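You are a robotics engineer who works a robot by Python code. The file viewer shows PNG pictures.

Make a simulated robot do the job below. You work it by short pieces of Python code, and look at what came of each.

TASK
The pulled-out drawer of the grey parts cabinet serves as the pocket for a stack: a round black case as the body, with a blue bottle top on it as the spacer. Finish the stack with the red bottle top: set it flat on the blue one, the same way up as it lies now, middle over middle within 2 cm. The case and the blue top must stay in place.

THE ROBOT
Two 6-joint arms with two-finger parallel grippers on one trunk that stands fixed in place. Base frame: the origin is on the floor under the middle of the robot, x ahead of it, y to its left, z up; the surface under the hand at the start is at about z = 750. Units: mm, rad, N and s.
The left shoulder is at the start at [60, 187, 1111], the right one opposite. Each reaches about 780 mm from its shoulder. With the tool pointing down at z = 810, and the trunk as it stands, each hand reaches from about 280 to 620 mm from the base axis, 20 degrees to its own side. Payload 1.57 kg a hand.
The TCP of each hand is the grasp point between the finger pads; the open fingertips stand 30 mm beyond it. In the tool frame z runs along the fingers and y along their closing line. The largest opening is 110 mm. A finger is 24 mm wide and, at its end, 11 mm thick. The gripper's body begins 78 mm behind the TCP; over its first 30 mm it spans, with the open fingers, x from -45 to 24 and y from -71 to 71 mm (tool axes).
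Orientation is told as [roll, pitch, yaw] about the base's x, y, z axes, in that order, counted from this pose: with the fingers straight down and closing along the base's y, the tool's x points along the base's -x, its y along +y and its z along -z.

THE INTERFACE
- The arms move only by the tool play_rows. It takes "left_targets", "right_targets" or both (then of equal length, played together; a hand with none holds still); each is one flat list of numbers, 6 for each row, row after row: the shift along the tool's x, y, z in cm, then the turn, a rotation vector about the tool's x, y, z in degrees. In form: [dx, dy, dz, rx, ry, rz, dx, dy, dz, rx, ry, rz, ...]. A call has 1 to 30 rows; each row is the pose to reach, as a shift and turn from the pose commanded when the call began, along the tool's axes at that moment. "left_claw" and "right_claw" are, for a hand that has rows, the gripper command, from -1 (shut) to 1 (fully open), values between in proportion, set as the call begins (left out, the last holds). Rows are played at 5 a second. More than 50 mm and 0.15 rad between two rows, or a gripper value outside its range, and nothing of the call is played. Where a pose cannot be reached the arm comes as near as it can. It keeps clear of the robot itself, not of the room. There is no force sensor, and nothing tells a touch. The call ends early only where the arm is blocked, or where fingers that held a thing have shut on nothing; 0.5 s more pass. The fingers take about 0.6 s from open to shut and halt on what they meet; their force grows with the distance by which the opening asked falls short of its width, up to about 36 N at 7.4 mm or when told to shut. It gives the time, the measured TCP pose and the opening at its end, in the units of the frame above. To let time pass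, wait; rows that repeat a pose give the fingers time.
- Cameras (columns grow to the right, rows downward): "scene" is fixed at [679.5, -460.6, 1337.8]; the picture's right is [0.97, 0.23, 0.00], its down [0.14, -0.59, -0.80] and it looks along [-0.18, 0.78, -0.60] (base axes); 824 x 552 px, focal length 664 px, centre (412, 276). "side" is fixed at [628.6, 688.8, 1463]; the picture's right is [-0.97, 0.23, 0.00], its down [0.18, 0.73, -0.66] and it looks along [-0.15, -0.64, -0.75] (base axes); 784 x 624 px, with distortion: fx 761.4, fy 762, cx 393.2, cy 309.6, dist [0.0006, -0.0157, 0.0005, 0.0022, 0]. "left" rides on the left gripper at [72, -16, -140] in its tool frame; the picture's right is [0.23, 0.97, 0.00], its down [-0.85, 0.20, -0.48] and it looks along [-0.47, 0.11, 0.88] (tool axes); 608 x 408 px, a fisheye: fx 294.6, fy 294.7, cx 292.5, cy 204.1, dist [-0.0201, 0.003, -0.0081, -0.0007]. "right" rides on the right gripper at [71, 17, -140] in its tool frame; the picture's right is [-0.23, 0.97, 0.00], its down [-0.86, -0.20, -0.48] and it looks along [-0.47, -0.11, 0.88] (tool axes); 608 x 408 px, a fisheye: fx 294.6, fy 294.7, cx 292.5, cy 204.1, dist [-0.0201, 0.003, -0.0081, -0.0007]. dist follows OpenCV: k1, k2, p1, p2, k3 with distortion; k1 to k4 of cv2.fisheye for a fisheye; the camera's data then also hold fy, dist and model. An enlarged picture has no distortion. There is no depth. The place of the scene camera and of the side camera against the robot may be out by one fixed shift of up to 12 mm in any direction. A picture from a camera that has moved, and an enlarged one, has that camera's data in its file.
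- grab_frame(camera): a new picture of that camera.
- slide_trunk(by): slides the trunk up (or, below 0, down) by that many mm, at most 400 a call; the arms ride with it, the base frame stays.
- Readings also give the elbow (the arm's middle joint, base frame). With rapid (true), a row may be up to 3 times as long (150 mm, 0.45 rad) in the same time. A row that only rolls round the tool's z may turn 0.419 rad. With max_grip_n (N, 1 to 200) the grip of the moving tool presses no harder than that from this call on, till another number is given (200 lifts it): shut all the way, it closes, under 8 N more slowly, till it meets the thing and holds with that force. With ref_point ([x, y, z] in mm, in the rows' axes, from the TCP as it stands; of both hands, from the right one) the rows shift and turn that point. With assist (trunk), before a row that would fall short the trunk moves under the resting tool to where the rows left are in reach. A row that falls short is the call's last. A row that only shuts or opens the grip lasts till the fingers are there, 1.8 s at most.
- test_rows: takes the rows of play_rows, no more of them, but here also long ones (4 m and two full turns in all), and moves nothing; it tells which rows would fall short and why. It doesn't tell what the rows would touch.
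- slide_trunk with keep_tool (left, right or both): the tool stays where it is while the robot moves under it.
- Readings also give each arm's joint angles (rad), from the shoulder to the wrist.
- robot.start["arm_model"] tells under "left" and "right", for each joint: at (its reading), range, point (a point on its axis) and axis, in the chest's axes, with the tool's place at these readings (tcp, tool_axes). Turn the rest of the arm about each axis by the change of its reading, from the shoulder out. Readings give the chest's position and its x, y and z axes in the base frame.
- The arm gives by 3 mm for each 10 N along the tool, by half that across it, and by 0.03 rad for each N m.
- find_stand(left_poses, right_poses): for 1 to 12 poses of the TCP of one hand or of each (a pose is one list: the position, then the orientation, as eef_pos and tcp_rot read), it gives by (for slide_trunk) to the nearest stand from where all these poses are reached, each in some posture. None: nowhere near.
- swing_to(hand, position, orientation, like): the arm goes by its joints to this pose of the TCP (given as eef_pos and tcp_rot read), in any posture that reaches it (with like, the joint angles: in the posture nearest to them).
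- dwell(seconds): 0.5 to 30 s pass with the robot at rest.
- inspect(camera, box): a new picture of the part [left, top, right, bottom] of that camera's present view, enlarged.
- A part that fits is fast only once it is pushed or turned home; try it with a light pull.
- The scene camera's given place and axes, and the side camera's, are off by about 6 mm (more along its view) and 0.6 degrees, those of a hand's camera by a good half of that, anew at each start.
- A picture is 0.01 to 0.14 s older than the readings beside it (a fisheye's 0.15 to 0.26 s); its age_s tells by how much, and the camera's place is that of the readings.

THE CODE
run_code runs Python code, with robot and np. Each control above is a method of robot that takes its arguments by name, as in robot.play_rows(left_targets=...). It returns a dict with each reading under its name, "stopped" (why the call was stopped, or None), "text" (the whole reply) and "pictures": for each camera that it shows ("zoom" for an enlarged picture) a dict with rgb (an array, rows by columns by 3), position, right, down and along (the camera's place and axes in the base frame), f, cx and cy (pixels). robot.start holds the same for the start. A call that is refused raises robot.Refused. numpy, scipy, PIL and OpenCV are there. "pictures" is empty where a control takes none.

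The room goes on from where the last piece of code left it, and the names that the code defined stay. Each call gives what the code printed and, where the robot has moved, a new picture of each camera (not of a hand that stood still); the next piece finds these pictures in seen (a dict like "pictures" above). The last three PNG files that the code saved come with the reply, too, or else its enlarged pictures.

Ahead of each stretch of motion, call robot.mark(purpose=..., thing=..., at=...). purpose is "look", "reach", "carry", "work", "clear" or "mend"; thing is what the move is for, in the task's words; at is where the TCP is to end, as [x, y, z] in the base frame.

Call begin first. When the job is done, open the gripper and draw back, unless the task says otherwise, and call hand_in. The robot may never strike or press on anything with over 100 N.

Request:
begin()

```text
The code runs in /workdir/runs/start0.
t: 0.0
left_eef_pos: [411.8, 287.9, 999.3]
left_tcp_rot: [0.0, 0.001, -0.001]
left_width: 110.0
left_joint angles: [0.278, 0.394, 0.0, 1.796, 0.0, 0.953, -0.279]
left_elbow: [194.7, 227.2, 1359.9]
right_eef_pos: [401.0, -65.4, 969.3]
right_tcp_rot: [0.0, -0.001, -0.001]
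right_width: 110.2
right_joint angles: [-0.342, 0.436, 0.0, 1.861, 0.0, 0.843, 0.342]
right_elbow: [202.7, -136.3, 1354.3]
trunk travel left (down, up): [-639.0, 351.0]
chest position: [0.8, 1.1, 1109.9]
chest axes: [[1.0, -0.0002, -0.0012], [0.0002, 1.0, -0.0006], [0.0012, 0.0006, 1.0]]
at 0 s; pictures: scene, right, left, side
```

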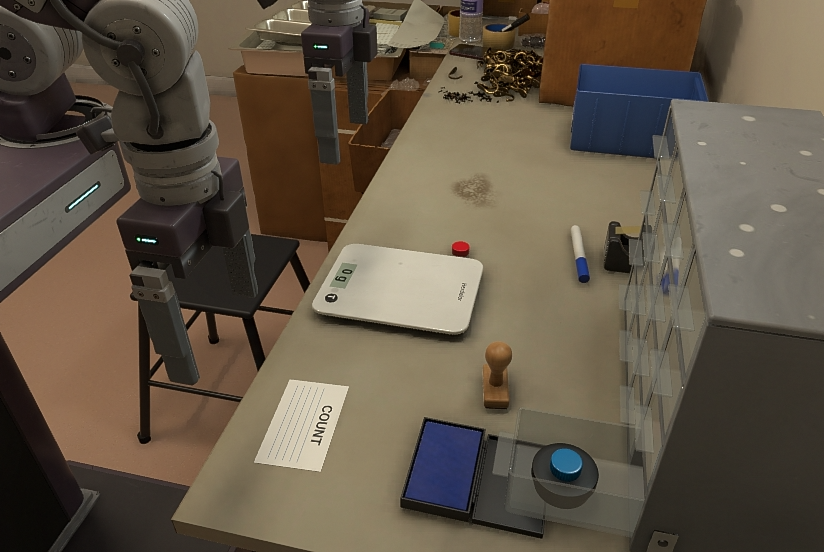

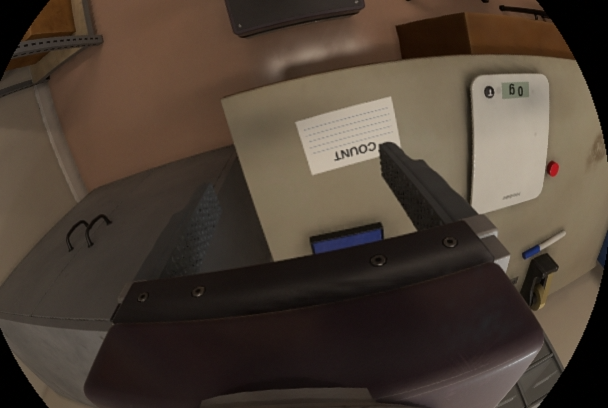

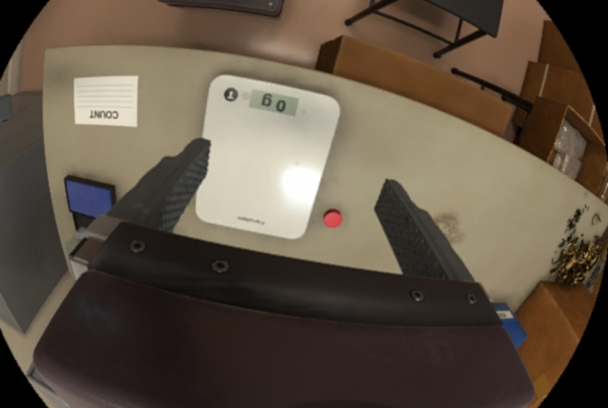

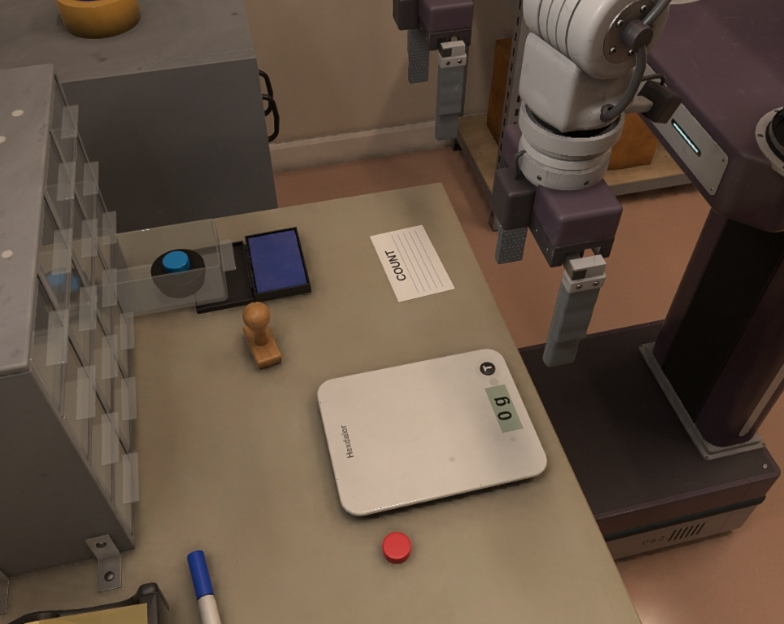

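```python
print(robot.start.keys())
for k,v in robot.start['pictures'].items():
    print(k,{a:(b if a!='rgb' else b.shape) for a,b in v.items()})
print(robot.start['arm_model'])
from PIL import Image
Z={}
def zoom(name,cam,box):
    r=robot.inspect(camera=cam,box=box)
    p=r['pictures']['zoom']; Z[name]=p
    Image.fromarray(p['rgb']).save(name+'.png')
    print(name,{a:(b if a!='rgb' else b.shape) for a,b in p.items()})
    return p
zoom('sc_stack','scene',[480,390,660,550])
zoom('si_stack','side',[100,200,260,330])
zoom('sc_red','scene',[420,215,510,285])
```

```text
dict_keys(['stopped', 'text', 't', 'left_eef_pos', 'left_tcp_rot', 'left_width', 'left_joint angles', 'left_elbow', 'right_eef_pos', 'right_tcp_rot', 'right_width', 'right_joint angles', 'right_elbow', 'trunk travel left (down, up)', 'chest position', 'chest axes', 'pictures', 'arm_model'])
scene {'position': array([ 679.5, -460.6, 1337.8]), 'right': array([0.9734, 0.2291, 0.    ]), 'down': array([ 0.1379, -0.586 , -0.7985]), 'along': array([-0.183 ,  0.7772, -0.602 ]), 'f': 663.7, 'cx': 412.0, 'cy': 276.0, 'age_s': 0.119, 'rgb': (552, 824, 3)}
right {'position': array([ 331. ,  -48.9, 1108.7]), 'right': array([ 2.281e-01,  9.737e-01, -5.000e-04]), 'down': array([ 0.8553, -0.2001,  0.4779]), 'along': array([ 0.4652, -0.1094, -0.8785]), 'f': 294.6, 'cx': 292.5, 'cy': 204.1, 'fy': 294.7, 'dist': array([-0.0201,  0.003 , -0.0081, -0.0007]), 'model': 'fisheye', 'age_s': 0.199, 'rgb': (408, 608, 3)}
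left {'position': array([ 341. ,  273. , 1141.1]), 'right': array([-0.2259,  0.9741, -0.0014]), 'down': array([0.856 , 0.1992, 0.4772]), 'along': array([ 0.4651,  0.1066, -0.8788]), 'f': 294.6, 'cx': 292.5, 'cy': 204.1, 'fy': 294.7, 'dist': array([-0.0201,  0.003 , -0.0081, -0.0007]), 'model': 'fisheye', 'age_s': 0.246, 'rgb': (408, 608, 3)}
side {'position': array([ 628.6,  688.8, 1463. ]), 'right': array([-0.9722,  0.2341,  0.    ]), 'down': array([ 0.1754,  0.7286, -0.6621]), 'along': array([-0.155 , -0.6437, -0.7494]), 'f': 761.4, 'cx': 393.2, 'cy': 309.6, 'fy': 762.0, 'dist': array([ 0.0006, -0.0157,  0.0005,  0.0022,  0.    ]), 'model': 'radial', 'age_s': 0.111, 'rgb': (624, 784, 3)}
{'left': {'at': [0.27838, 0.39375, 0.0, 1.79507, -0.00017, 0.95243, -0.27855], 'range': [[-2.25147, 2.25147], [-0.31416, 2.70526], [0.0, 0.0], [0.03491, 2.56563], [-2.86234, 2.86234], [-0.95993, 2.00713], [-3.00197, 3.00197]], 'point': [[58.8, 186.7, -99.5], [58.7, 186.7, 0.5], [90.2, 195.7, 79.7], [193.4, 225.1, 251.7], [275.0, 248.4, 232.4], [409.1, 286.8, 133.6], [409.2, 286.8, 63.6]], 'axis': [[-0.0012, -0.0006, 1.0], [-0.2748, 0.9615, 0.0003], [0.0, 0.0, 0.0], [-0.2748, 0.9615, 0.0003], [-0.7843, -0.2243, 0.5784], [-0.2747, 0.9615, 0.0004], [-0.0014, -0.0008, 1.0]], 'slides': [False, False, False, False, False, False, False], 'tcp': [409.4, 287.0, -109.4], 'tool_axes': [[-1.0, 0.0002, -0.0014], [0.0002, 1.0, 0.0008], [0.0014, 0.0008, -1.0]]}, 'right': {'at': [-0.34156, 0.43616, 0.0, 1.86122, -0.00035, 0.84387, 0.34208], 'range': [[-2.25147, 2.25147], [-0.31416, 2.70526], [0.0, 0.0], [0.03491, 2.56563], [-2.86234, 2.86234], [-0.95993, 2.00713], [-3.00197, 3.00197]], 'point': [[58.8, -188.0, -99.7], [58.7, -188.1, 0.3], [92.7, -176.0, 78.0], [200.6, -137.7, 245.3], [278.1, -110.1, 217.0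], [398.6, -67.2, 103.6], [398.7, -67.2, 33.6]], 'axis': [[0.0012, 0.0006, -1.0], [-0.335, 0.9422, 0.0002], [0.0, 0.0, 0.0], [-0.335, 0.9422, 0.0002], [0.705, 0.2508, -0.6633], [-0.3352, 0.9421, -0.0001], [0.0017, 0.0005, -1.0]], 'slides': [False, False, False, False, False, False, False], 'tcp': [399.0, -67.1, -139.4], 'tool_axes': [[-1.0, 0.0001, -0.0017], [0.0001, 1.0, 0.0005], [0.0017, 0.0005, -1.0]]}}
sc_stack {'position': array([ 679.5, -460.6, 1337.8]), 'right': array([0.9734, 0.2291, 0.    ]), 'down': array([ 0.1379, -0.586 , -0.7985]), 'along': array([-0.183 ,  0.7772, -0.602 ]), 'f': 2289.6, 'cx': -133.1, 'cy': -393.3, 'age_s': 0.119, 'rgb': (552, 824, 3)}
si_stack {'position': array([ 628.6,  688.8, 1463. ]), 'right': array([-0.9722,  0.2341,  0.    ]), 'down': array([ 0.1754,  0.7286, -0.6621]), 'along': array([-0.155 , -0.6437, -0.7494]), 'f': 3683.4, 'cx': 1426.0, 'cy': 531.0, 'age_s': 0.111, 'rgb': (630, 784, 3)}
sc_red {'position': array([ 679.5, -460.6, 1337.8]), 'right': array([0.9734, 0.2291, 0.    ]), 'down': array([ 0.1379, -0.586 , -0.7985]), 'along': array([-0.183 ,  0.7772, -0.602 ]), 'f': 5233.4, 'cx': -5.9, 'cy': 481.0, 'age_s': 0.119, 'rgb': (552, 824, 3)}
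at 0 s; pictures: sc_stack.png, si_stack.png, sc_red.png
```

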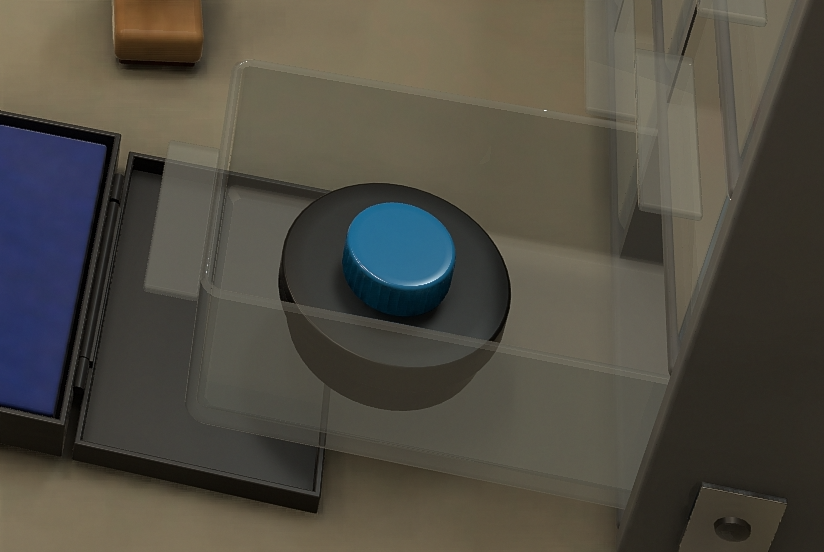

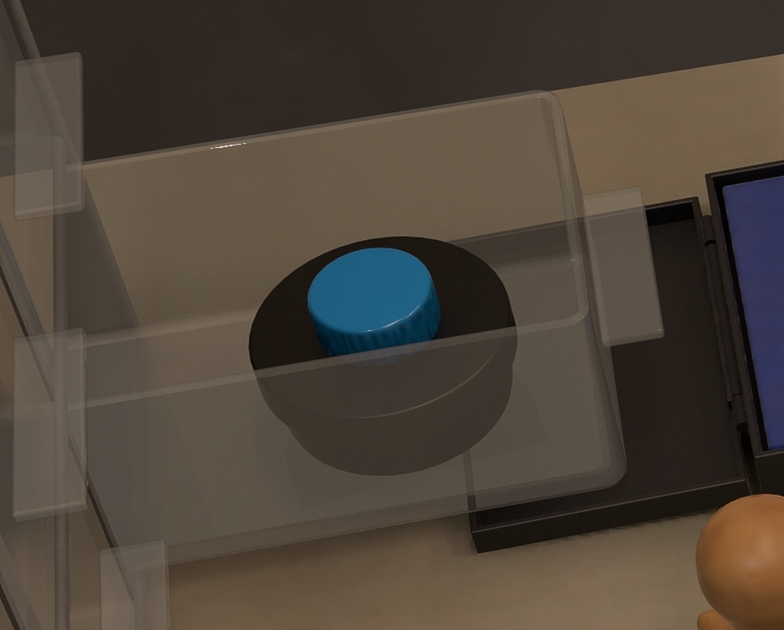

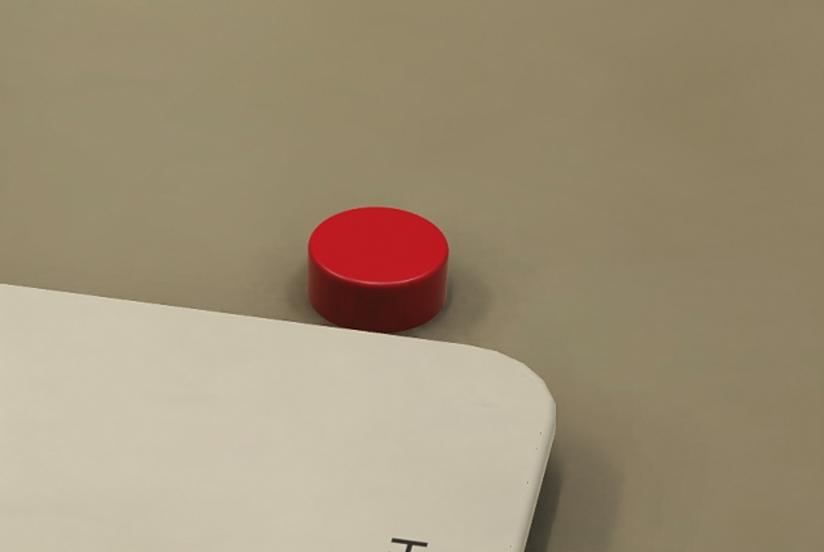

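```python
zoom('si_red','side',[335,490,465,594])
zoom('l_red','left',[282,184,382,252])
zoom('r_red','right',[505,135,605,203])
```

```text
si_red {'position': array([ 628.6,  688.8, 1463. ]), 'right': array([-0.9722,  0.2341,  0.    ]), 'down': array([ 0.1754,  0.7286, -0.6621]), 'along': array([-0.155 , -0.6437, -0.7494]), 'f': 4588.4, 'cx': 352.0, 'cy': -1084.3, 'age_s': 0.111, 'rgb': (630, 784, 3)}
l_red {'position': array([ 341. ,  273. , 1141.1]), 'right': array([-0.2259,  0.9741, -0.0014]), 'down': array([0.856 , 0.1992, 0.4772]), 'along': array([ 0.4651,  0.1066, -0.8788]), 'f': 1722.2, 'cx': 61.7, 'cy': 218.2, 'age_s': 0.246, 'rgb': (608, 608, 3)}
r_red {'position': array([ 331. ,  -48.9, 1108.7]), 'right': array([ 2.281e-01,  9.737e-01, -5.000e-04]), 'down': array([ 0.8553, -0.2001,  0.4779]), 'along': array([ 0.4652, -0.1094, -0.8785]), 'f': 284.1, 'cx': -1.5, 'cy': 609.1, 'age_s': 0.199, 'rgb': (608, 608, 3)}
at 0 s; pictures: si_red.png, l_red.png, r_red.png
```

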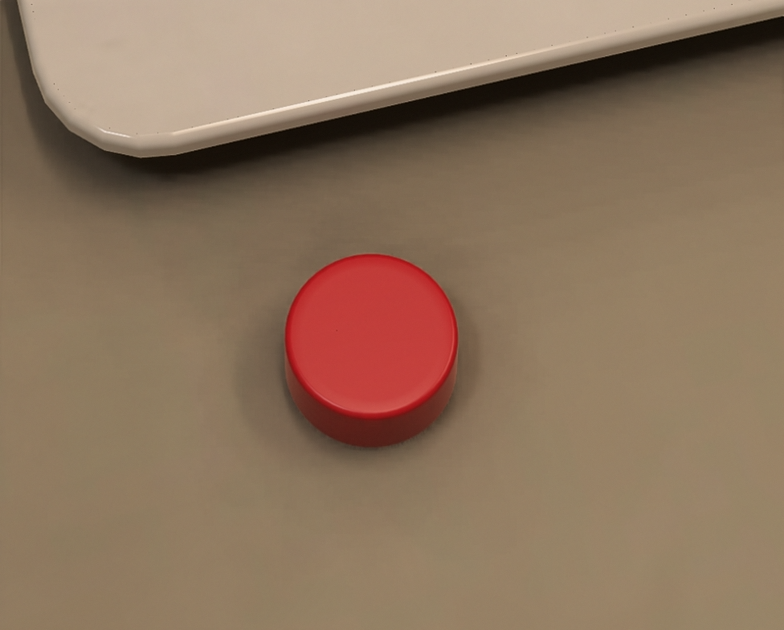

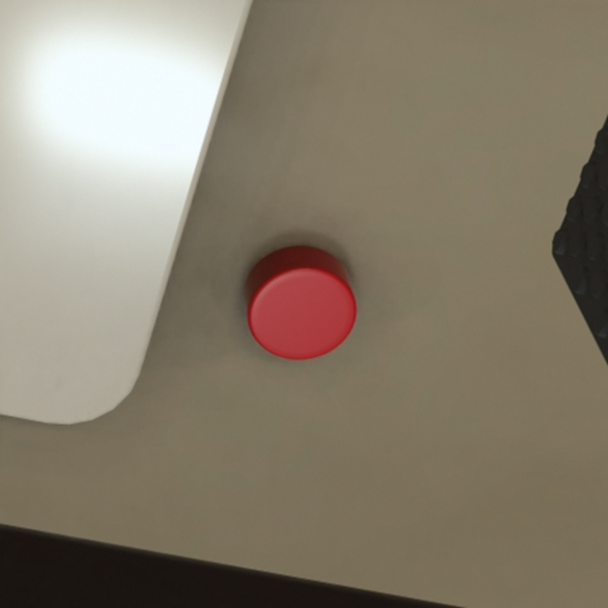

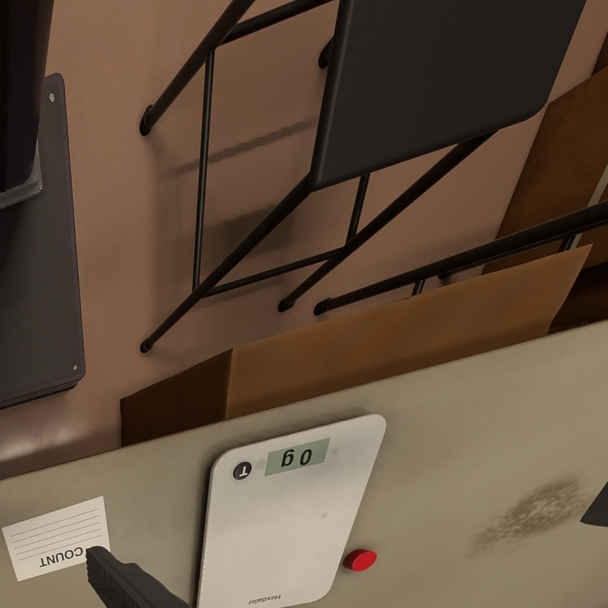

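```python
import cv2
def ray(p,u,v):
    if p.get('model')=='fisheye':
        K=np.array([[p['f'],0,p['cx']],[0,p['fy'],p['cy']],[0,0,1.]])
        x,y=cv2.fisheye.undistortPoints(np.array([[[u,v]]],float),K,np.array(p['dist'],float))[0,0]
    elif p.get('model')=='radial':
        K=np.array([[p['f'],0,p['cx']],[0,p['fy'],p['cy']],[0,0,1.]])
        x,y=cv2.undistortPoints(np.array([[[u,v]]],float),K,np.array(p['dist'],float))[0,0]
    else:
        x=(u-p['cx'])/p['f'];y=(v-p['cy'])/p['f']
    d=p['along']+x*p['right']+y*p['down']
    return np.array(p['position'],float),d/np.linalg.norm(d)
def tri(*rs):
    A=np.zeros((3,3));b=np.zeros(3)
    for o,d in rs:
        M=np.eye(3)-np.outer(d,d);A+=M;b+=M@o
    X=np.linalg.solve(A,b)
    return X.round(1),[round(float(np.linalg.norm(np.cross(X-o,d))),1) for o,d in rs]
def onz(r,z):
    o,d=r;return (o+d*(z-o[2])/d[2]).round(1)
def proj(p,X):
    q=np.array(X,float)-p['position'];c=np.array([q@p['right'],q@p['down'],q@p['along']])
    if p.get('model')=='fisheye':
        K=np.array([[p['f'],0,p['cx']],[0,p['fy'],p['cy']],[0,0,1.]])
        return cv2.fisheye.projectPoints(c.reshape(1,1,3),np.zeros(3),np.zeros(3),K,np.array(p['dist'],float))[0][0,0]
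    return np.array([p['cx']+p['f']*c[0]/c[2],p['cy']+p['f']*c[1]/c[2]])
P=robot.start['pictures']
rs=[ray(Z['sc_red'],378.5,245),ray(Z['si_red'],372,336),ray(Z['l_red'],302,313),ray(Z['r_red'],364,560)]
print(tri(*rs));print(tri(*rs[:2]),tri(*rs[2:]),tri(rs[0],rs[2]),tri(rs[1],rs[2]))
for r in rs: print(onz(r,763))
rb=[ray(Z['sc_stack'],401,245),ray(Z['si_stack'],371,291)]
print('blue',tri(*rb))
print('case top',tri(ray(Z['sc_stack'],395,275),ray(Z['si_stack'],381,327)))
print('drawer corner +y front',tri(ray(Z['sc_stack'],240,63),ray(Z['si_stack'],586,320)))
print('drawer corner -y front',tri(ray(Z['sc_stack'],203,289),ray(Z['si_stack'],555,93)))
print('drawer -y back',tri(ray(Z['sc_stack'],668,381),ray(Z['si_stack'],70,166)))
print('drawer +y back',tri(ray(Z['sc_stack'],660,130),ray(Z['si_stack'],70,404)))
for n,a,b in [('card1',(289,379),(398,301)),('card2',(349,386),(370,235)),('card3',(321,471),(370,235)),('card4',(254,462),(421,226)),('card2',(349,386),(398,301)),('card1',(289,379),(454,288)),('table corner',(172,519),(442,183)),('cab top',(708,321),(52,66)),('cab top2',(671,99),(28,368)),('stamp',(498,354),(256,315))]:
    print(n,tri(ray(P['scene'],*a),ray(P['side'],*b)))
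```

```text
(array([555.1, 383.1, 757.8]), [3.8, 4.6, 3.9, 1.5])
(array([554.9, 380.9, 757.7]), [3.9, 3.9]) (array([559. , 388.6, 752. ]), [1.2, 1.2]) (array([558.5, 387.6, 753.5]), [1.0, 1.0]) (array([552.1, 384.4, 766.6]), [0.1, 0.1])
[559.9 372.6 763. ]
[551.6 382.8 763. ]
[554.1 385.4 763. ]
[550.6 374.5 763. ]
blue (array([733.7, -24.3, 798.7]), [0.3, 0.3])
case top (array([733.9, -24.6, 785.4]), [0.3, 0.3])
drawer corner +y front (array([680.9,  17.3, 816.4]), [0.8, 0.8])
drawer corner -y front (array([680.3, -66.9, 818. ]), [0.2, 0.2])
drawer -y back (array([802.4, -67.5, 818. ]), [1.1, 1.1])
drawer +y back (array([803. ,  18.5, 817.8]), [0.4, 0.4])
card1 (array([439.6,  52.9, 753.2]), [32.7, 32.7])
card2 (array([497. ,   7.5, 816.2]), [3.0, 3.0])
card3 (array([483.6, -59.3, 753. ]), [2.8, 2.8])
card4 (array([409.9, -63.1, 750.5]), [2.0, 2.0])
card2 (array([474.9,  65.7, 751.3]), [2.7, 2.7])
card1 (array([400. ,  60.6, 750.9]), [2.8, 2.8])
table corner (array([ 357.5, -144.9,  750.3]), [3.3, 3.3])
cab top (array([ 801.7,  -79.6, 1041.7]), [4.3, 4.3])
cab top2 (array([ 801.2,  319.3, 1041. ]), [0.4, 0.4])
stamp (array([648. ,  99.2, 809.9]), [0.7, 0.7])
at 0 s; pictures: none, as the robot has not moved
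```

```python
zoom('sc_rf','scene',[100,150,340,400])
zoom('si_lf','side',[470,190,680,380])
zoom('l_full','left',[150,50,450,280])
```

```text
sc_rf {'position': array([ 679.5, -460.6, 1337.8]), 'right': array([0.9734, 0.2291, 0.    ]), 'down': array([ 0.1379, -0.586 , -0.7985]), 'along': array([-0.183 ,  0.7772, -0.602 ]), 'f': 1465.4, 'cx': 835.9, 'cy': 278.2, 'age_s': 0.119, 'rgb': (552, 824, 3)}
si_lf {'position': array([ 628.6,  688.8, 1463. ]), 'right': array([-0.9722,  0.2341,  0.    ]), 'down': array([ 0.1754,  0.7286, -0.6621]), 'along': array([-0.155 , -0.6437, -0.7494]), 'f': 2527.2, 'cx': -210.4, 'cy': 396.4, 'age_s': 0.111, 'rgb': (630, 784, 3)}
l_full {'position': array([ 341. ,  273. , 1141.1]), 'right': array([-0.2259,  0.9741, -0.0014]), 'down': array([0.856 , 0.1992, 0.4772]), 'along': array([ 0.4651,  0.1066, -0.8788]), 'f': 478.3, 'cx': 284.7, 'cy': 391.2, 'age_s': 0.246, 'rgb': (608, 608, 3)}
at 0 s; pictures: sc_rf.png, si_lf.png, l_full.png
```

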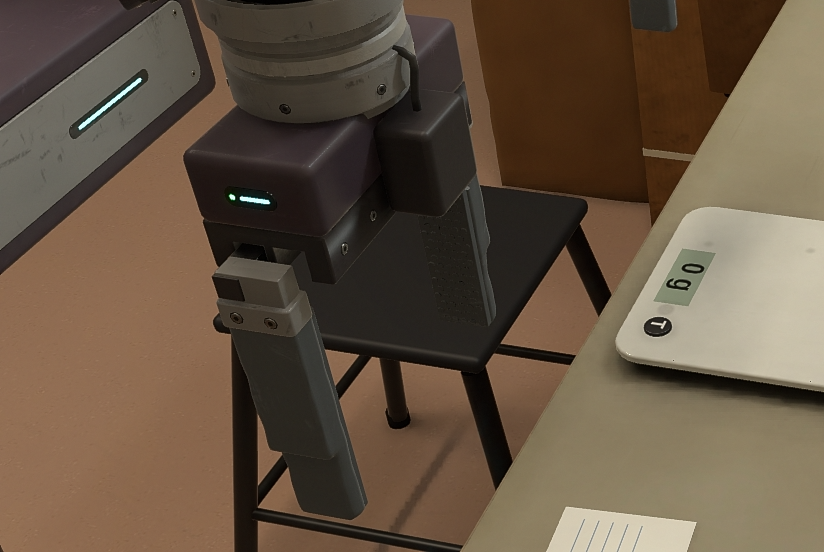

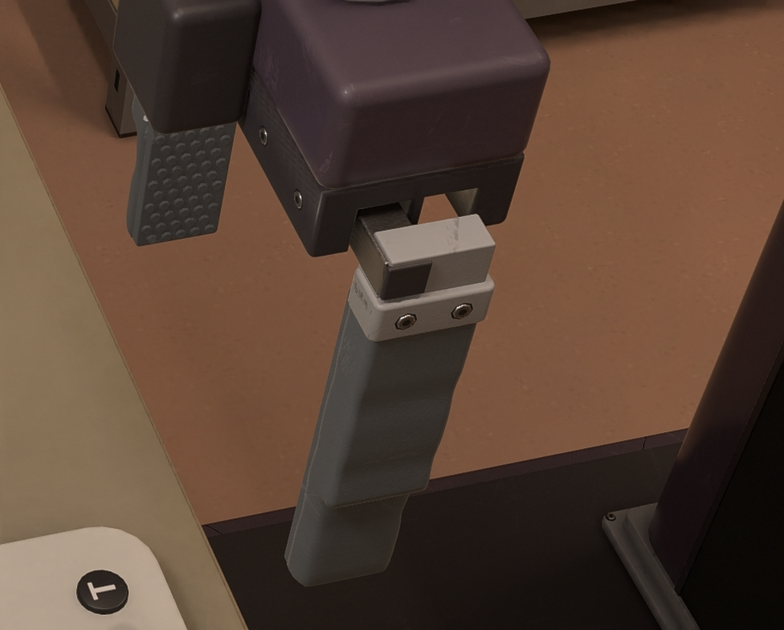

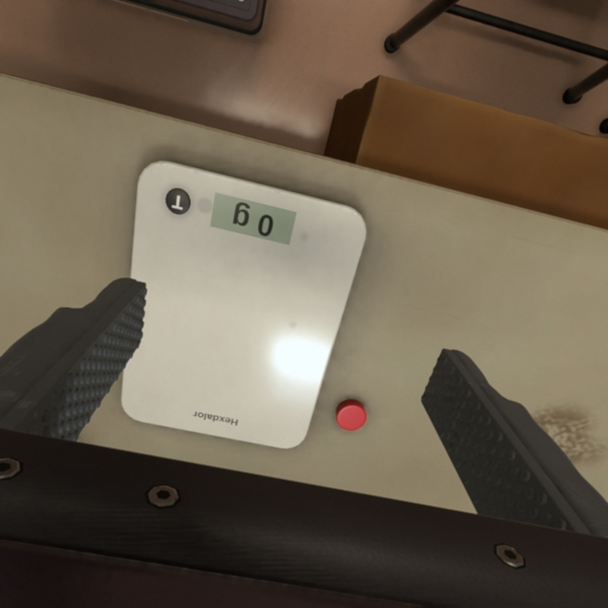

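```python
from scipy.spatial.transform import Rotation as Rot, Slerp
from scipy.optimize import least_squares
print('T button',tri(ray(Z['sc_rf'],657,326),ray(Z['si_lf'],102,591),ray(Z['l_full'],178,201.5),ray(Z['r_red'],242,470)))
print(tri(ray(Z['l_full'],178,201.5),ray(Z['r_red'],242,470)),tri(ray(Z['sc_rf'],657,326),ray(Z['si_lf'],102,591)))
for z in (762,768):
    print('scale edge L',onz(ray(Z['l_red'],140,375),z),onz(ray(Z['l_red'],251,2),z),onz(ray(Z['l_full'],366,238),z))
    print('scale edge side',onz(ray(Z['si_red'],170,153),z),onz(ray(Z['si_red'],780,14),z))
    print('scale edge scene',onz(ray(Z['sc_red'],470,345),z),onz(ray(Z['sc_red'],0,284),z))
# fingertips predicted
for nm,tcp,zz in (('right',robot.start['right_eef_pos'],'sc_rf'),('left',robot.start['left_eef_pos'],'si_lf'),('left',robot.start['left_eef_pos'],'l_full')):
    for dy in (-66,-55,55,66):
        print(nm,zz,dy,[proj(Z[zz],np.array(tcp)+[dx,dy,-30]).round(0) for dx in (-12,12)])
AM=robot.start['arm_model']
R0=np.diag([-1.,1,-1])
def Rof(rpy): return Rot.from_euler('xyz',rpy).as_matrix()@R0
def rpyof(R): return Rot.from_matrix(R@R0.T).as_euler('xyz')
def fk(q,h='left',chest=None,all=False):
    m=AM[h];R=np.eye(3);t=np.zeros(3);pts=[]
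    for i in range(7):
        a=np.array(m['axis'][i]);p=np.array(m['point'][i]);pts.append(R@p+t)
        if np.linalg.norm(a)<.5: continue
        Ri=Rot.from_rotvec(a/np.linalg.norm(a)*(q[i]-m['at'][i])).as_matrix()
        t=R@(p-Ri@p)+t;R=R@Ri
    C=np.array(robot.start['chest axes']).T;c=np.array(robot.start['chest position']) if chest is None else chest
    pos=C@(R@np.array(m['tcp'])+t)+c;RR=C@R@np.array(m['tool_axes']).T
    return (pos,RR,[C@p+c for p in pts]) if all else (pos,RR)
def ik(pos,R,q0=None,h='left',chest=None):
    m=AM[h];idx=[0,1,3,4,5,6];q0=np.array(m['at'] if q0 is None else q0,float)
    lo=np.array(m['range'])[idx,0];hi=np.array(m['range'])[idx,1]
    def f(x):
        q=np.zeros(7);q[idx]=x;p,r=fk(q,h,chest)
        return np.r_[p-pos,200*Rot.from_matrix(r@R.T).as_rotvec()]
    s=least_squares(f,np.clip(q0[idx],lo+1e-4,hi-1e-4),bounds=(lo,hi));q=np.zeros(7);q[idx]=s.x
    return q.round(3),round(float(np.linalg.norm(s.fun)),1)
for t in (40,45,48,50,55):
    for nm,c,yaw in (('pick',[555,384,752],0),('place',[734,-24,801],-17),('pre',[734,-24,850],-17)):
        R=Rof(np.radians([0,-t,yaw]));p=np.array(c)-R@[12,0,30]
        print(t,nm,p.round(),ik(p,R))
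```

```text
T button (array([404.5, 205. , 766.2]), [4.0, 3.9, 2.1, 1.1])
(array([404.5, 205.9, 764.1]), [1.4, 1.4]) (array([405.1, 204.2, 767. ]), [3.8, 3.8])
scale edge L [582.8 349.7 762. ] [475.4 349.2 762. ] [397.  349.6 762. ]
scale edge side [576.4 343.9 762. ] [471.3 343.3 762. ]
scale edge scene [582.4 345.  762. ] [491.1 344.3 762. ]
scale edge L [578.9 348.5 768. ] [473.3 348.  768. ] [396.1 348.3 768. ]
scale edge side [576.8 346.9 768. ] [472.7 346.3 768. ]
scale edge scene [583.4 336.6 768. ] [493.1 335.9 768. ]
right sc_rf -66 [array([282., 506.]), array([341., 516.])]
right sc_rf -55 [array([297., 485.]), array([355., 496.])]
right sc_rf 55 [array([426., 311.]), array([477., 319.])]
right sc_rf 66 [array([438., 296.]), array([488., 304.])]
left si_lf -66 [array([195., 205.]), array([113., 219.])]
left si_lf -55 [array([208., 232.]), array([125., 247.])]
left si_lf 55 [array([359., 536.]), array([268., 554.])]
left si_lf 66 [array([376., 570.]), array([284., 589.])]
left l_full -66 [array([111., 275.]), array([107., 336.])]
left l_full -55 [array([142., 282.]), array([136., 342.])]
left l_full 55 [array([426., 346.]), array([405., 398.])]
left l_full 66 [array([453., 351.]), array([430., 403.])]
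40 pick [545. 384. 783.] (array([ 0.537,  1.146,  0.   ,  1.682,  2.291,  0.453, -2.773]), 0.0)
40 place [724. -21. 832.] (array([-0.306,  1.63 ,  0.   ,  0.248, -0.012,  0.548,  0.017]), 5.8)
40 pre [724. -21. 881.] (array([-0.306,  1.536,  0.   ,  0.248, -0.01 ,  0.656,  0.016]), 0.9)
45 pick [542. 384. 782.] (array([ 0.563,  1.173,  0.   ,  1.731,  2.404,  0.596, -2.917]), 0.0)
45 place [722. -20. 831.] (array([-0.307,  1.498,  0.   ,  0.589, -0.027,  0.269,  0.033]), 0.0)
45 pre [722. -20. 880.] (array([-0.307,  1.342,  0.   ,  0.729, -0.026,  0.286,  0.032]), 0.0)
48 pick [541. 384. 781.] (array([ 0.578,  1.196,  0.   ,  1.753,  2.442,  0.682, -2.974]), 0.0)
48 place [720. -20. 830.] (array([-0.307,  1.454,  0.   ,  0.733, -0.066,  0.118,  0.072]), 0.0)
48 pre [720. -20. 879.] (array([-0.307,  1.305,  0.   ,  0.854, -0.053,  0.146,  0.06 ]), 0.0)
50 pick [540. 384. 780.] (array([ 0.589,  1.213,  0.   ,  1.764, -0.683, -0.74 ,  0.136]), 0.0)
50 place [719. -20. 829.] (array([-0.307,  1.437,  0.   ,  0.802, -0.265,  0.031,  0.271]), 0.0)
50 pre [719. -20. 878.] (array([-0.307,  1.289,  0.   ,  0.919, -0.133,  0.061,  0.139]), 0.0)
55 pick [537. 384. 779.] (array([ 0.614,  1.262,  0.   ,  1.778, -0.659, -0.879,  0.075]), 0.0)
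55 place [717. -19. 828.] (array([-0.307,  1.422,  0.   ,  0.925,  0.054, -0.166, -0.047]), 0.0)
55 pre [717. -19. 877.] (array([-0.307,  1.272,  0.   ,  1.044,  0.066, -0.135, -0.06 ]), 0.0)
at 0 s; pictures: none, as the robot has not moved
```

```python
tcp=np.array(robot.start['left_eef_pos']);RL=Rof(robot.start['left_tcp_rot'])
def ontoolx(p,u,v,x,tcp=tcp,R=RL):
    o,d=ray(p,u,v);o=R.T@(o-tcp);d=R.T@d
    return (o+d*(x-o[0])/d[0]).round(1)
zoom('l_f1','left',[360,165,480,290])
zoom('l_f2','left',[100,125,225,250])
zoom('si_arm','side',[380,0,720,260])
for uv in [(443,349),(460,350),(475,362),(500,395),(522,405),(560,450),(606,508),(570,529),(421,399),(478,515)]:
    print(uv,ontoolx(Z['l_full'],*uv,12),ontoolx(Z['l_full'],*uv,-12))
for uv in [(146,284),(130,278),(112,283),(85,306),(58,309),(0,356),(0,425),(141,340),(76,440)]:
    print(uv,ontoolx(Z['l_full'],*uv,12),ontoolx(Z['l_full'],*uv,-12))
qn=[0.589,1.213,0,1.764,-0.683,-0.74,0.136]
for t in (47,50,52):
  for yaw in (-12,-17,-22,-26):
    for z in (801,850):
        R=Rof(np.radians([0,-t,yaw]));p=np.array([734,-24,z])-R@[12,0,30]
        print(t,yaw,z,ik(p,R,[-0.28,1.4,0,0.8,-1,-0.2,0.9]))
```

```text
l_f1 {'position': array([ 341. ,  273. , 1141.1]), 'right': array([-0.2259,  0.9741, -0.0014]), 'down': array([0.856 , 0.1992, 0.4772]), 'along': array([ 0.4651,  0.1066, -0.8788]), 'f': 1118.9, 'cx': -262.0, 'cy': 192.5, 'age_s': 0.246, 'rgb': (608, 608, 3)}
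l_f2 {'position': array([ 341. ,  273. , 1141.1]), 'right': array([-0.2259,  0.9741, -0.0014]), 'down': array([0.856 , 0.1992, 0.4772]), 'along': array([ 0.4651,  0.1066, -0.8788]), 'f': 1070.6, 'cx': 857.8, 'cy': 380.2, 'age_s': 0.246, 'rgb': (608, 608, 3)}
si_arm {'position': array([ 628.6,  688.8, 1463. ]), 'right': array([-0.9722,  0.2341,  0.    ]), 'down': array([ 0.1754,  0.7286, -0.6621]), 'along': array([-0.155 , -0.6437, -0.7494]), 'f': 1757.0, 'cx': 31.1, 'cy': 729.3, 'age_s': 0.111, 'rgb': (630, 784, 3)}
(443, 349) [12.  62.  30.4] [-12.   93.3 100.5]
(460, 350) [12.  70.2 33.7] [-12.  104.9 105.2]
(475, 362) [12.  72.9 23.8] [-12.  108.7  91.2]
(500, 395) [12.  72.  -2.5] [-12.  107.5  54.2]
(522, 405) [12.  77.9 -6.8] [-12.  115.8  48.1]
(560, 450) [ 12.   77.6 -32. ] [-12.  115.4  12.8]
(606, 508) [ 12.   76.4 -55.7] [-12.  113.6 -20.6]
(570, 529) [ 12.   61.2 -66. ] [-12.   92.2 -35.1]
(421, 399) [ 12.   40.1 -18.1] [-12.   62.5  32.2]
(478, 515) [ 12.   39.7 -67. ] [-12.   61.9 -36.6]
(146, 284) [ 12.  -53.1  29. ] [-12.  -68.7  98.5]
(130, 278) [ 12.  -59.6  31.6] [-12.  -77.8 102.2]
(112, 283) [ 12.  -63.2  22.2] [-12.  -82.8  89. ]
(85, 306) [ 12.  -63.4  -2.8] [-12.  -83.1  53.9]
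(58, 309) [ 12.  -68.7  -9.1] [-12.  -90.6  44.9]
(0, 356) [ 12.  -68.4 -41.8] [-12.  -90.1  -1.1]
(0, 425) [ 12.  -55.8 -66.6] [-12.  -72.5 -36. ]
(141, 340) [ 12.  -42.5 -18. ] [-12.  -53.8  32.4]
(76, 440) [ 12.  -41.8 -66.8] [-12.  -52.8 -36.3]
47 -12 801 (array([-0.339,  1.474,  0.   ,  0.672, -0.489,  0.203,  0.569]), 0.0)
47 -12 850 (array([-0.339,  1.322,  0.   ,  0.8  , -0.441,  0.224,  0.52 ]), 0.0)
47 -17 801 (array([-0.307,  1.465,  0.   ,  0.692, -0.046,  0.165,  0.053]), 0.0)
47 -17 850 (array([-0.307,  1.315,  0.   ,  0.816, -0.04 ,  0.19 ,  0.046]), 0.0)
47 -22 801 (array([-0.274,  1.471,  0.   ,  0.677, -2.712, -0.193,  2.645]), 0.0)
47 -22 850 (array([-0.274,  1.32 ,  0.   ,  0.805, -2.758, -0.215,  2.692]), 0.0)
47 -26 801 (array([-0.249,  1.488,  0.   ,  0.64 , -2.503, -0.252,  2.378]), 0.0)
47 -26 850 (array([-0.249,  1.333,  0.   ,  0.776, -2.545, -0.268,  2.421]), 0.0)
50 -12 801 (array([-0.342,  1.444,  0.   ,  0.785, -1.163,  0.11 ,  1.246]), 0.0)
50 -12 850 (array([-0.342,  1.296,  0.   ,  0.905, -0.949,  0.125,  1.031]), 0.0)
50 -17 801 (array([-0.307,  1.437,  0.   ,  0.802, -0.265,  0.031,  0.271]), 0.0)
50 -17 850 (array([-0.307,  1.289,  0.   ,  0.919, -0.133,  0.061,  0.139]), 0.0)
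50 -22 801 (array([-0.272,  1.442,  0.   ,  0.79 , -2.008, -0.094,  1.938]), 0.0)
50 -22 850 (array([-0.272,  1.294,  0.   ,  0.908, -2.253, -0.11 ,  2.184]), 0.0)
50 -26 801 (array([-0.245,  1.456,  0.   ,  0.759, -1.956, -0.172,  1.826]), 0.0)
50 -26 850 (array([-0.245,  1.305,  0.   ,  0.883, -2.089, -0.184,  1.961]), 0.0)
52 -12 801 (array([-0.343,  1.434,  0.   ,  0.842, -1.913,  0.112,  1.997]), 0.0)
52 -12 850 (array([-0.343,  1.285,  0.   ,  0.961, -1.643,  0.106,  1.726]), 0.0)
52 -17 801 (array([-0.307,  1.427,  0.   ,  0.858,  0.162, -0.052, -0.155]), 0.0)
52 -17 850 (array([-0.307,  1.279,  0.   ,  0.974, -2.735,  0.021,  2.741]), 0.0)
52 -22 801 (array([-0.271,  1.432,  0.   ,  0.847, -1.131, -0.098,  1.059]), 0.0)
52 -22 850 (array([-0.271,  1.284,  0.   ,  0.965, -1.444, -0.09 ,  1.374]), 0.0)
52 -26 801 (array([-0.242,  1.444,  0.   ,  0.818, -1.467, -0.167,  1.335]), 0.0)
52 -26 850 (array([-0.242,  1.294,  0.   ,  0.94 , -1.634, -0.166,  1.503]), 0.0)
at 0 s; pictures: l_f1.png, l_f2.png, si_arm.png
```

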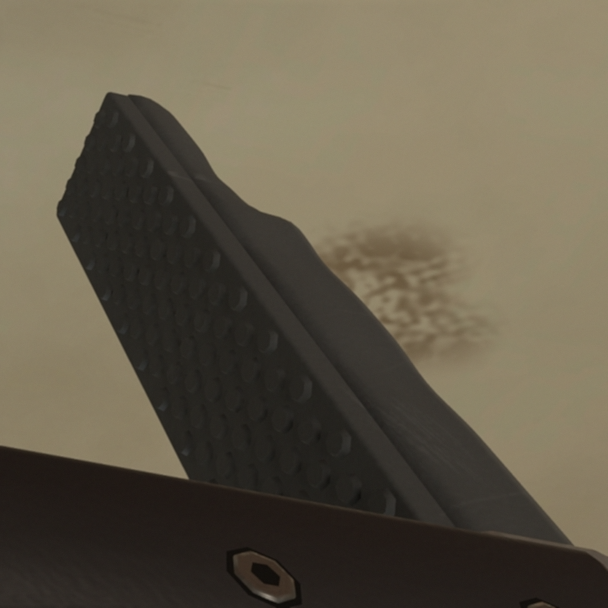

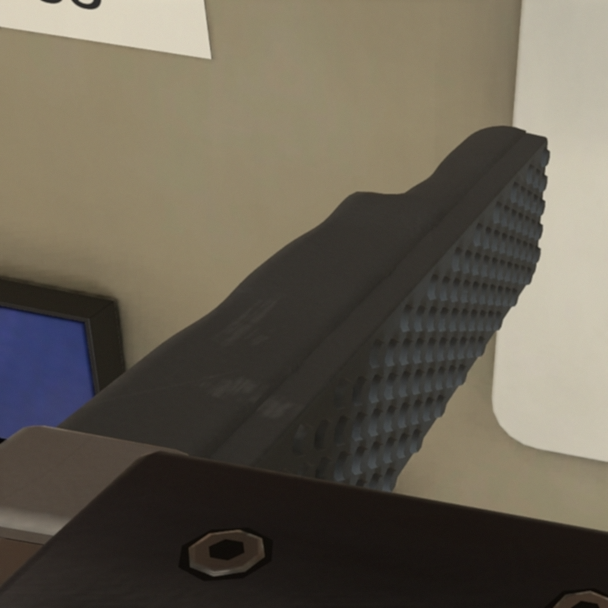

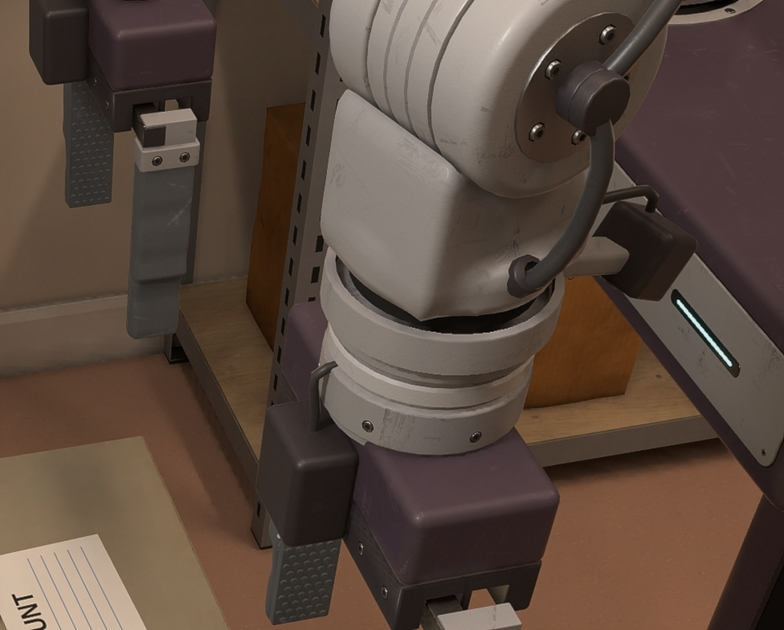

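```python
T=52
def pose(corner,yaw,t=None):
    R=Rof(np.radians([0,-(T if t is None else t),yaw]));return np.array(corner,float)-R@[12,0,30],R
for yaw in (0,-4):
    for c in ([555,382,752],[535,382,812],[555,382,830]):
        print(yaw,c,ik(*pose(c,yaw),qn))
pp,Rp=pose([535,382,812],-2)
q1,_=ik(pp,Rp,qn);q0=np.array(robot.start['left_joint angles'])
for s in np.linspace(0,1,9):
    p,R=fk(q0+(q1-q0)*s);print(round(s,2),p.round(),(p+R@[12,0,30]).round(),(p+R@[72,-16,-140]).round(),np.degrees(rpyof(R)).round())
print(robot.find_stand(left_poses=[list(pp)+list(rpyof(Rp)),list(pose([555,382,752],-2)[0])+list(rpyof(Rp)),list(pose([734,-24,801],-22)[0])+list(rpyof(pose([734,-24,801],-22)[1]))])['text'])
q=q1
for s in np.linspace(0,1,9):
    c=np.array([555,382,860])*(1-s)+np.array([734,-24,860])*s
    q,e=ik(*pose(c,-2-20*s),q);print(c,q,e,[x.round() for x in fk(q,all=True)[2][3:6]])
```

```text
0 [555, 382, 752] (array([ 0.594,  1.23 ,  0.   ,  1.777, -0.663, -0.799,  0.105]), 0.0)
0 [535, 382, 812] (array([ 0.628,  1.013,  0.   ,  1.978, -0.71 , -0.789,  0.124]), 0.0)
0 [555, 382, 830] (array([ 0.594,  0.972,  0.   ,  1.929, -0.735, -0.717,  0.204]), 0.0)
-4 [555, 382, 752] (array([ 0.627,  1.239,  0.   ,  1.735, -0.798, -0.784,  0.152]), 0.0)
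-4 [535, 382, 812] (array([ 0.662,  1.023,  0.   ,  1.935, -0.848, -0.778,  0.174]), 0.0)
-4 [555, 382, 830] (array([ 0.627,  0.984,  0.   ,  1.886, -0.881, -0.715,  0.266]), 0.0)
0.0 [ 410.  288. 1000.] [398. 288. 970.] [ 338.  272. 1140.] [-0.  0. -0.]
0.12 [434. 330. 969.] [424. 333. 938.] [ 350.  298. 1099.] [ 6. -5.  1.]
0.25 [455. 366. 942.] [449. 371. 910.] [ 358.  324. 1060.] [ 10. -11.   1.]
0.38 [474. 393. 917.] [471. 400. 886.] [ 365.  346. 1022.] [ 13. -17.  -0.]
0.5 [490. 410. 895.] [491. 418. 864.] [369. 365. 987.] [ 14. -24.  -2.]
0.62 [503. 417. 876.] [508. 424. 844.] [371. 377. 953.] [ 14. -30.  -4.]
0.75 [513. 414. 859.] [522. 420. 828.] [371. 382. 921.] [ 12. -37.  -6.]
0.88 [519. 402. 846.] [531. 405. 817.] [369. 381. 893.] [  8. -45.  -5.]
1.0 [519. 383. 840.] [535. 382. 812.] [364. 372. 869.] [  0. -52.  -2.]
by: -100.0
[555. 382. 860.] [ 0.611  0.882  0.     1.945 -0.861 -0.675  0.303] 0.0 [array([ 258.,  326., 1266.]), array([ 304.,  359., 1200.]), array([ 347.,  389., 1037.])]
[577.375 331.25  860.   ] [ 0.475  0.879  0.     1.954 -0.742 -0.66   0.264] 0.0 [array([ 274.,  298., 1267.]), array([ 324.,  324., 1200.]), array([ 370.,  347., 1037.])]
[599.75 280.5  860.  ] [ 0.34   0.886  0.     1.931 -0.64  -0.629  0.244] 0.0 [array([ 288.,  269., 1265.]), array([ 342.,  288., 1200.]), array([ 393.,  306., 1038.])]
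[622.125 229.75  860.   ] [ 0.21   0.904  0.     1.874 -0.555 -0.581  0.24 ] 0.0 [array([ 299.,  239., 1261.]), array([ 358.,  251., 1197.]), array([ 417.,  264., 1038.])]
[644.5 179.  860. ] [ 0.09   0.935  0.     1.783 -0.492 -0.515  0.249] 0.0 [array([ 308.,  210., 1253.]), array([ 371.,  216., 1193.]), array([ 441.,  222., 1038.])]
[666.875 128.25  860.   ] [-0.018  0.98   0.     1.658 -0.455 -0.43   0.272] 0.0 [array([ 315.,  183., 1242.]), array([ 383.,  182., 1187.]), array([ 466.,  180., 1038.])]
[689.25  77.5  860.  ] [-0.114  1.043  0.     1.494 -0.461 -0.327  0.327] 0.0 [array([ 321.,  158., 1225.]), array([ 394.,  149., 1178.]), array([ 491.,  138., 1038.])]
[711.625  26.75  860.   ] [-0.198  1.129  0.     1.28  -0.585 -0.204  0.487] 0.0 [array([ 327.,  134., 1202.]), array([ 404.,  119., 1165.]), array([ 516.,   96., 1038.])]
[734. -24. 860.] [-0.271  1.257  0.     0.981 -1.567 -0.089  1.497] 0.0 [array([ 331.,  112., 1167.]), array([ 412.,   90., 1143.]), array([ 541.,   54., 1037.])]
at 0 s; pictures: scene, side
```

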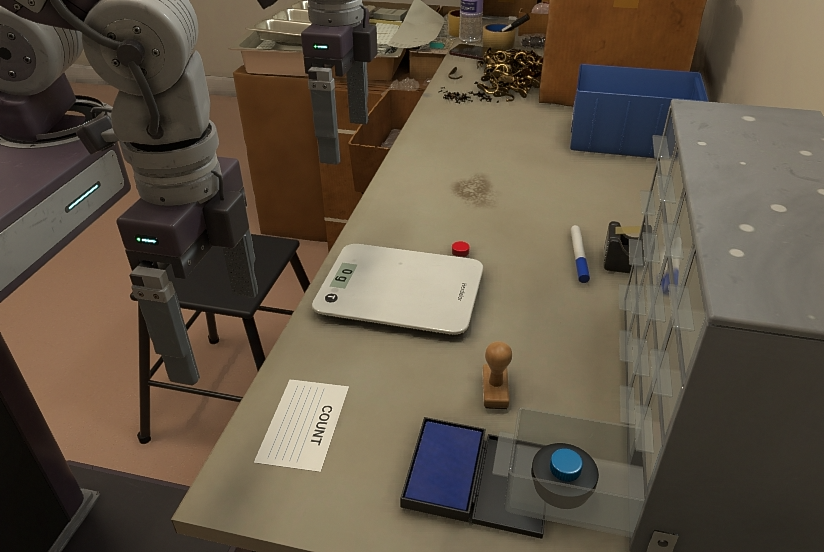

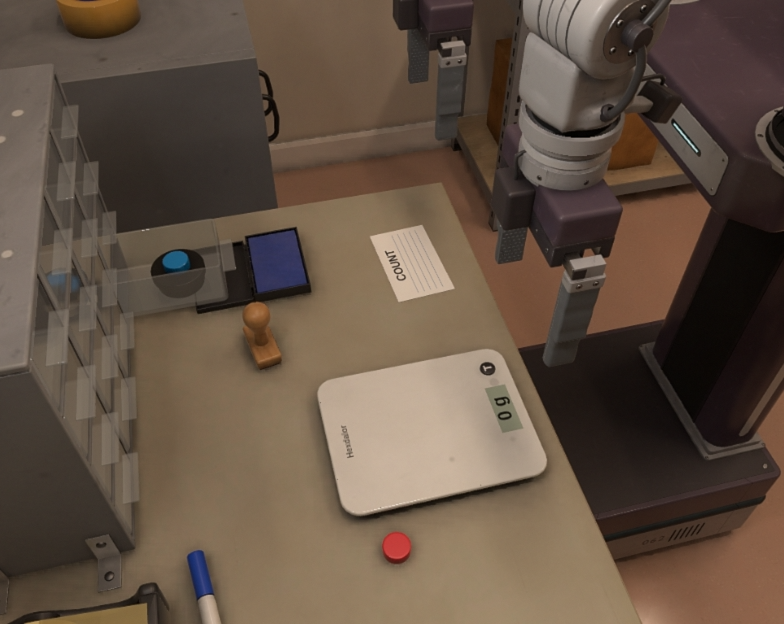

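```python
def PL(p,R): return [float(x) for x in list(p)+list(rpyof(R))]
def rows_from(p0,R0_,poses):
    out=[]
    for p,R in poses:
        out+=list(R0_.T@(np.array(p)-p0)/10)+list(np.degrees(Rot.from_matrix(R0_.T@R).as_rotvec()))
    return [float(x) for x in out]
print('pre',robot.find_stand(left_poses=[PL(pp,Rp)])['text'])
for t in (50,52,55,58):
    print(t,'pick',robot.find_stand(left_poses=[PL(*pose([555,382,752],-2,t))])['text'])
    for yaw in (-17,-22):
        print(t,yaw,'place',robot.find_stand(left_poses=[PL(*pose([734,-24,801],yaw,t))])['text'], robot.find_stand(left_poses=[PL(*pose([734,-24,850],yaw,t))])['text'])
        print('   ',robot.test_rows(left_targets=rows_from(tcp,RL,[pose([734,-24,850],yaw,t),pose([734,-24,801],yaw,t)]))['text'])
```

```text
pre by: 0.0
50 pick by: 0.0
50 -17 place by: -100.0 by: -100.0
    every row is in reach
50 -22 place by: -100.0 by: -100.0
    every row is in reach
52 pick by: 0.0
52 -17 place by: -100.0 by: -100.0
    left hand would fall short: row 1 (row 1: the arm can't take that pose from this posture; short by 65.0 mm and 0.14 rad; another posture of the arm reaches the last pose; with assist the robot looks for a place from which the rows are in reach)
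52 -22 place by: -100.0 by: -100.0
    every row is in reach
55 pick by: 0.0
55 -17 place by: -100.0 by: -100.0
    left hand would fall short: row 1, 2 (row 1: joint 4 at its end (1 is at the shoulder); short by 60.0 mm and 0.122 rad; another posture of the arm reaches the last pose; with assist the robot looks for a place from which the rows are in reach)
55 -22 place by: -100.0 by: -100.0
    every row is in reach
58 pick by: 0.0
58 -17 place by: -100.0 by: -100.0
    left hand would fall short: row 1, 2 (row 1: the arm can't take that pose from this posture; short by 156.0 mm and 0.367 rad; another posture of the arm reaches the last pose; with assist the robot looks for a place from which the rows are in reach)
58 -22 place by: -100.0 by: -100.0
    every row is in reach
at 0 s; pictures: scene, side
```

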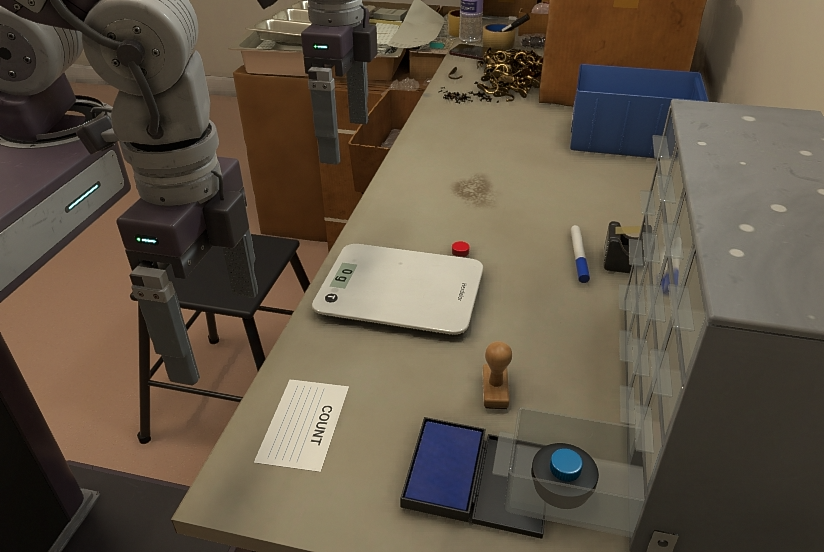

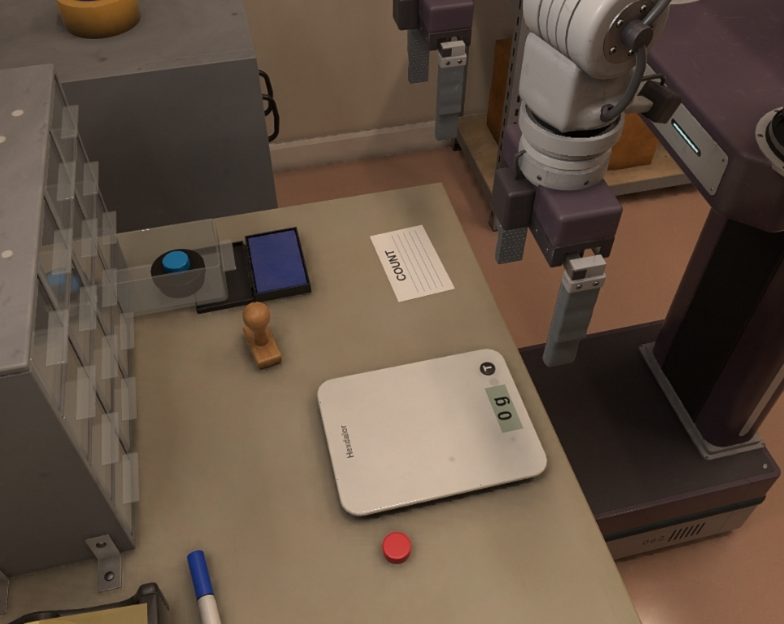

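```python
T=53
pp,Rp=pose([538,383,805],-2)
q1,_=ik(pp,Rp,qn)
robot.mark(purpose='reach',thing='red bottle top',at=[float(x) for x in pose([555,382,752.5],-2)[0]])
r=robot.swing_to(hand='left',position=[float(x) for x in pp],orientation=[float(x) for x in rpyof(Rp)],like=[float(x) for x in q1])
print(pp,rpyof(Rp));print(r['text'])
S1=r
```

```text
[521.27291088 383.58412282 832.63807682] [ 0.         -0.9250245  -0.03490659]
t: 3.1
left_eef_pos: [520.3, 383.4, 832.0]
left_tcp_rot: [0.007, -0.921, -0.04]
left_width: 110.0
left_joint angles: [0.648, 1.049, 0.0, 1.944, -0.764, -0.81, 0.122]
left_elbow: [273.9, 347.8, 1225.0]
right_eef_pos: [400.4, -64.7, 969.3]
right_tcp_rot: [-0.002, 0.001, -0.001]
right_width: 110.2
right_joint angles: [-0.342, 0.436, 0.0, 1.861, 0.0, 0.846, 0.344]
right_elbow: [201.2, -135.4, 1354.5]
trunk travel left (down, up): [-639.0, 351.0]
chest position: [1.0, 1.6, 1109.9]
chest axes: [[1.0, 0.0, -0.0013], [0.0, 1.0, -0.0011], [0.0013, 0.0011, 1.0]]
at 3 s; pictures: scene, left, side
```

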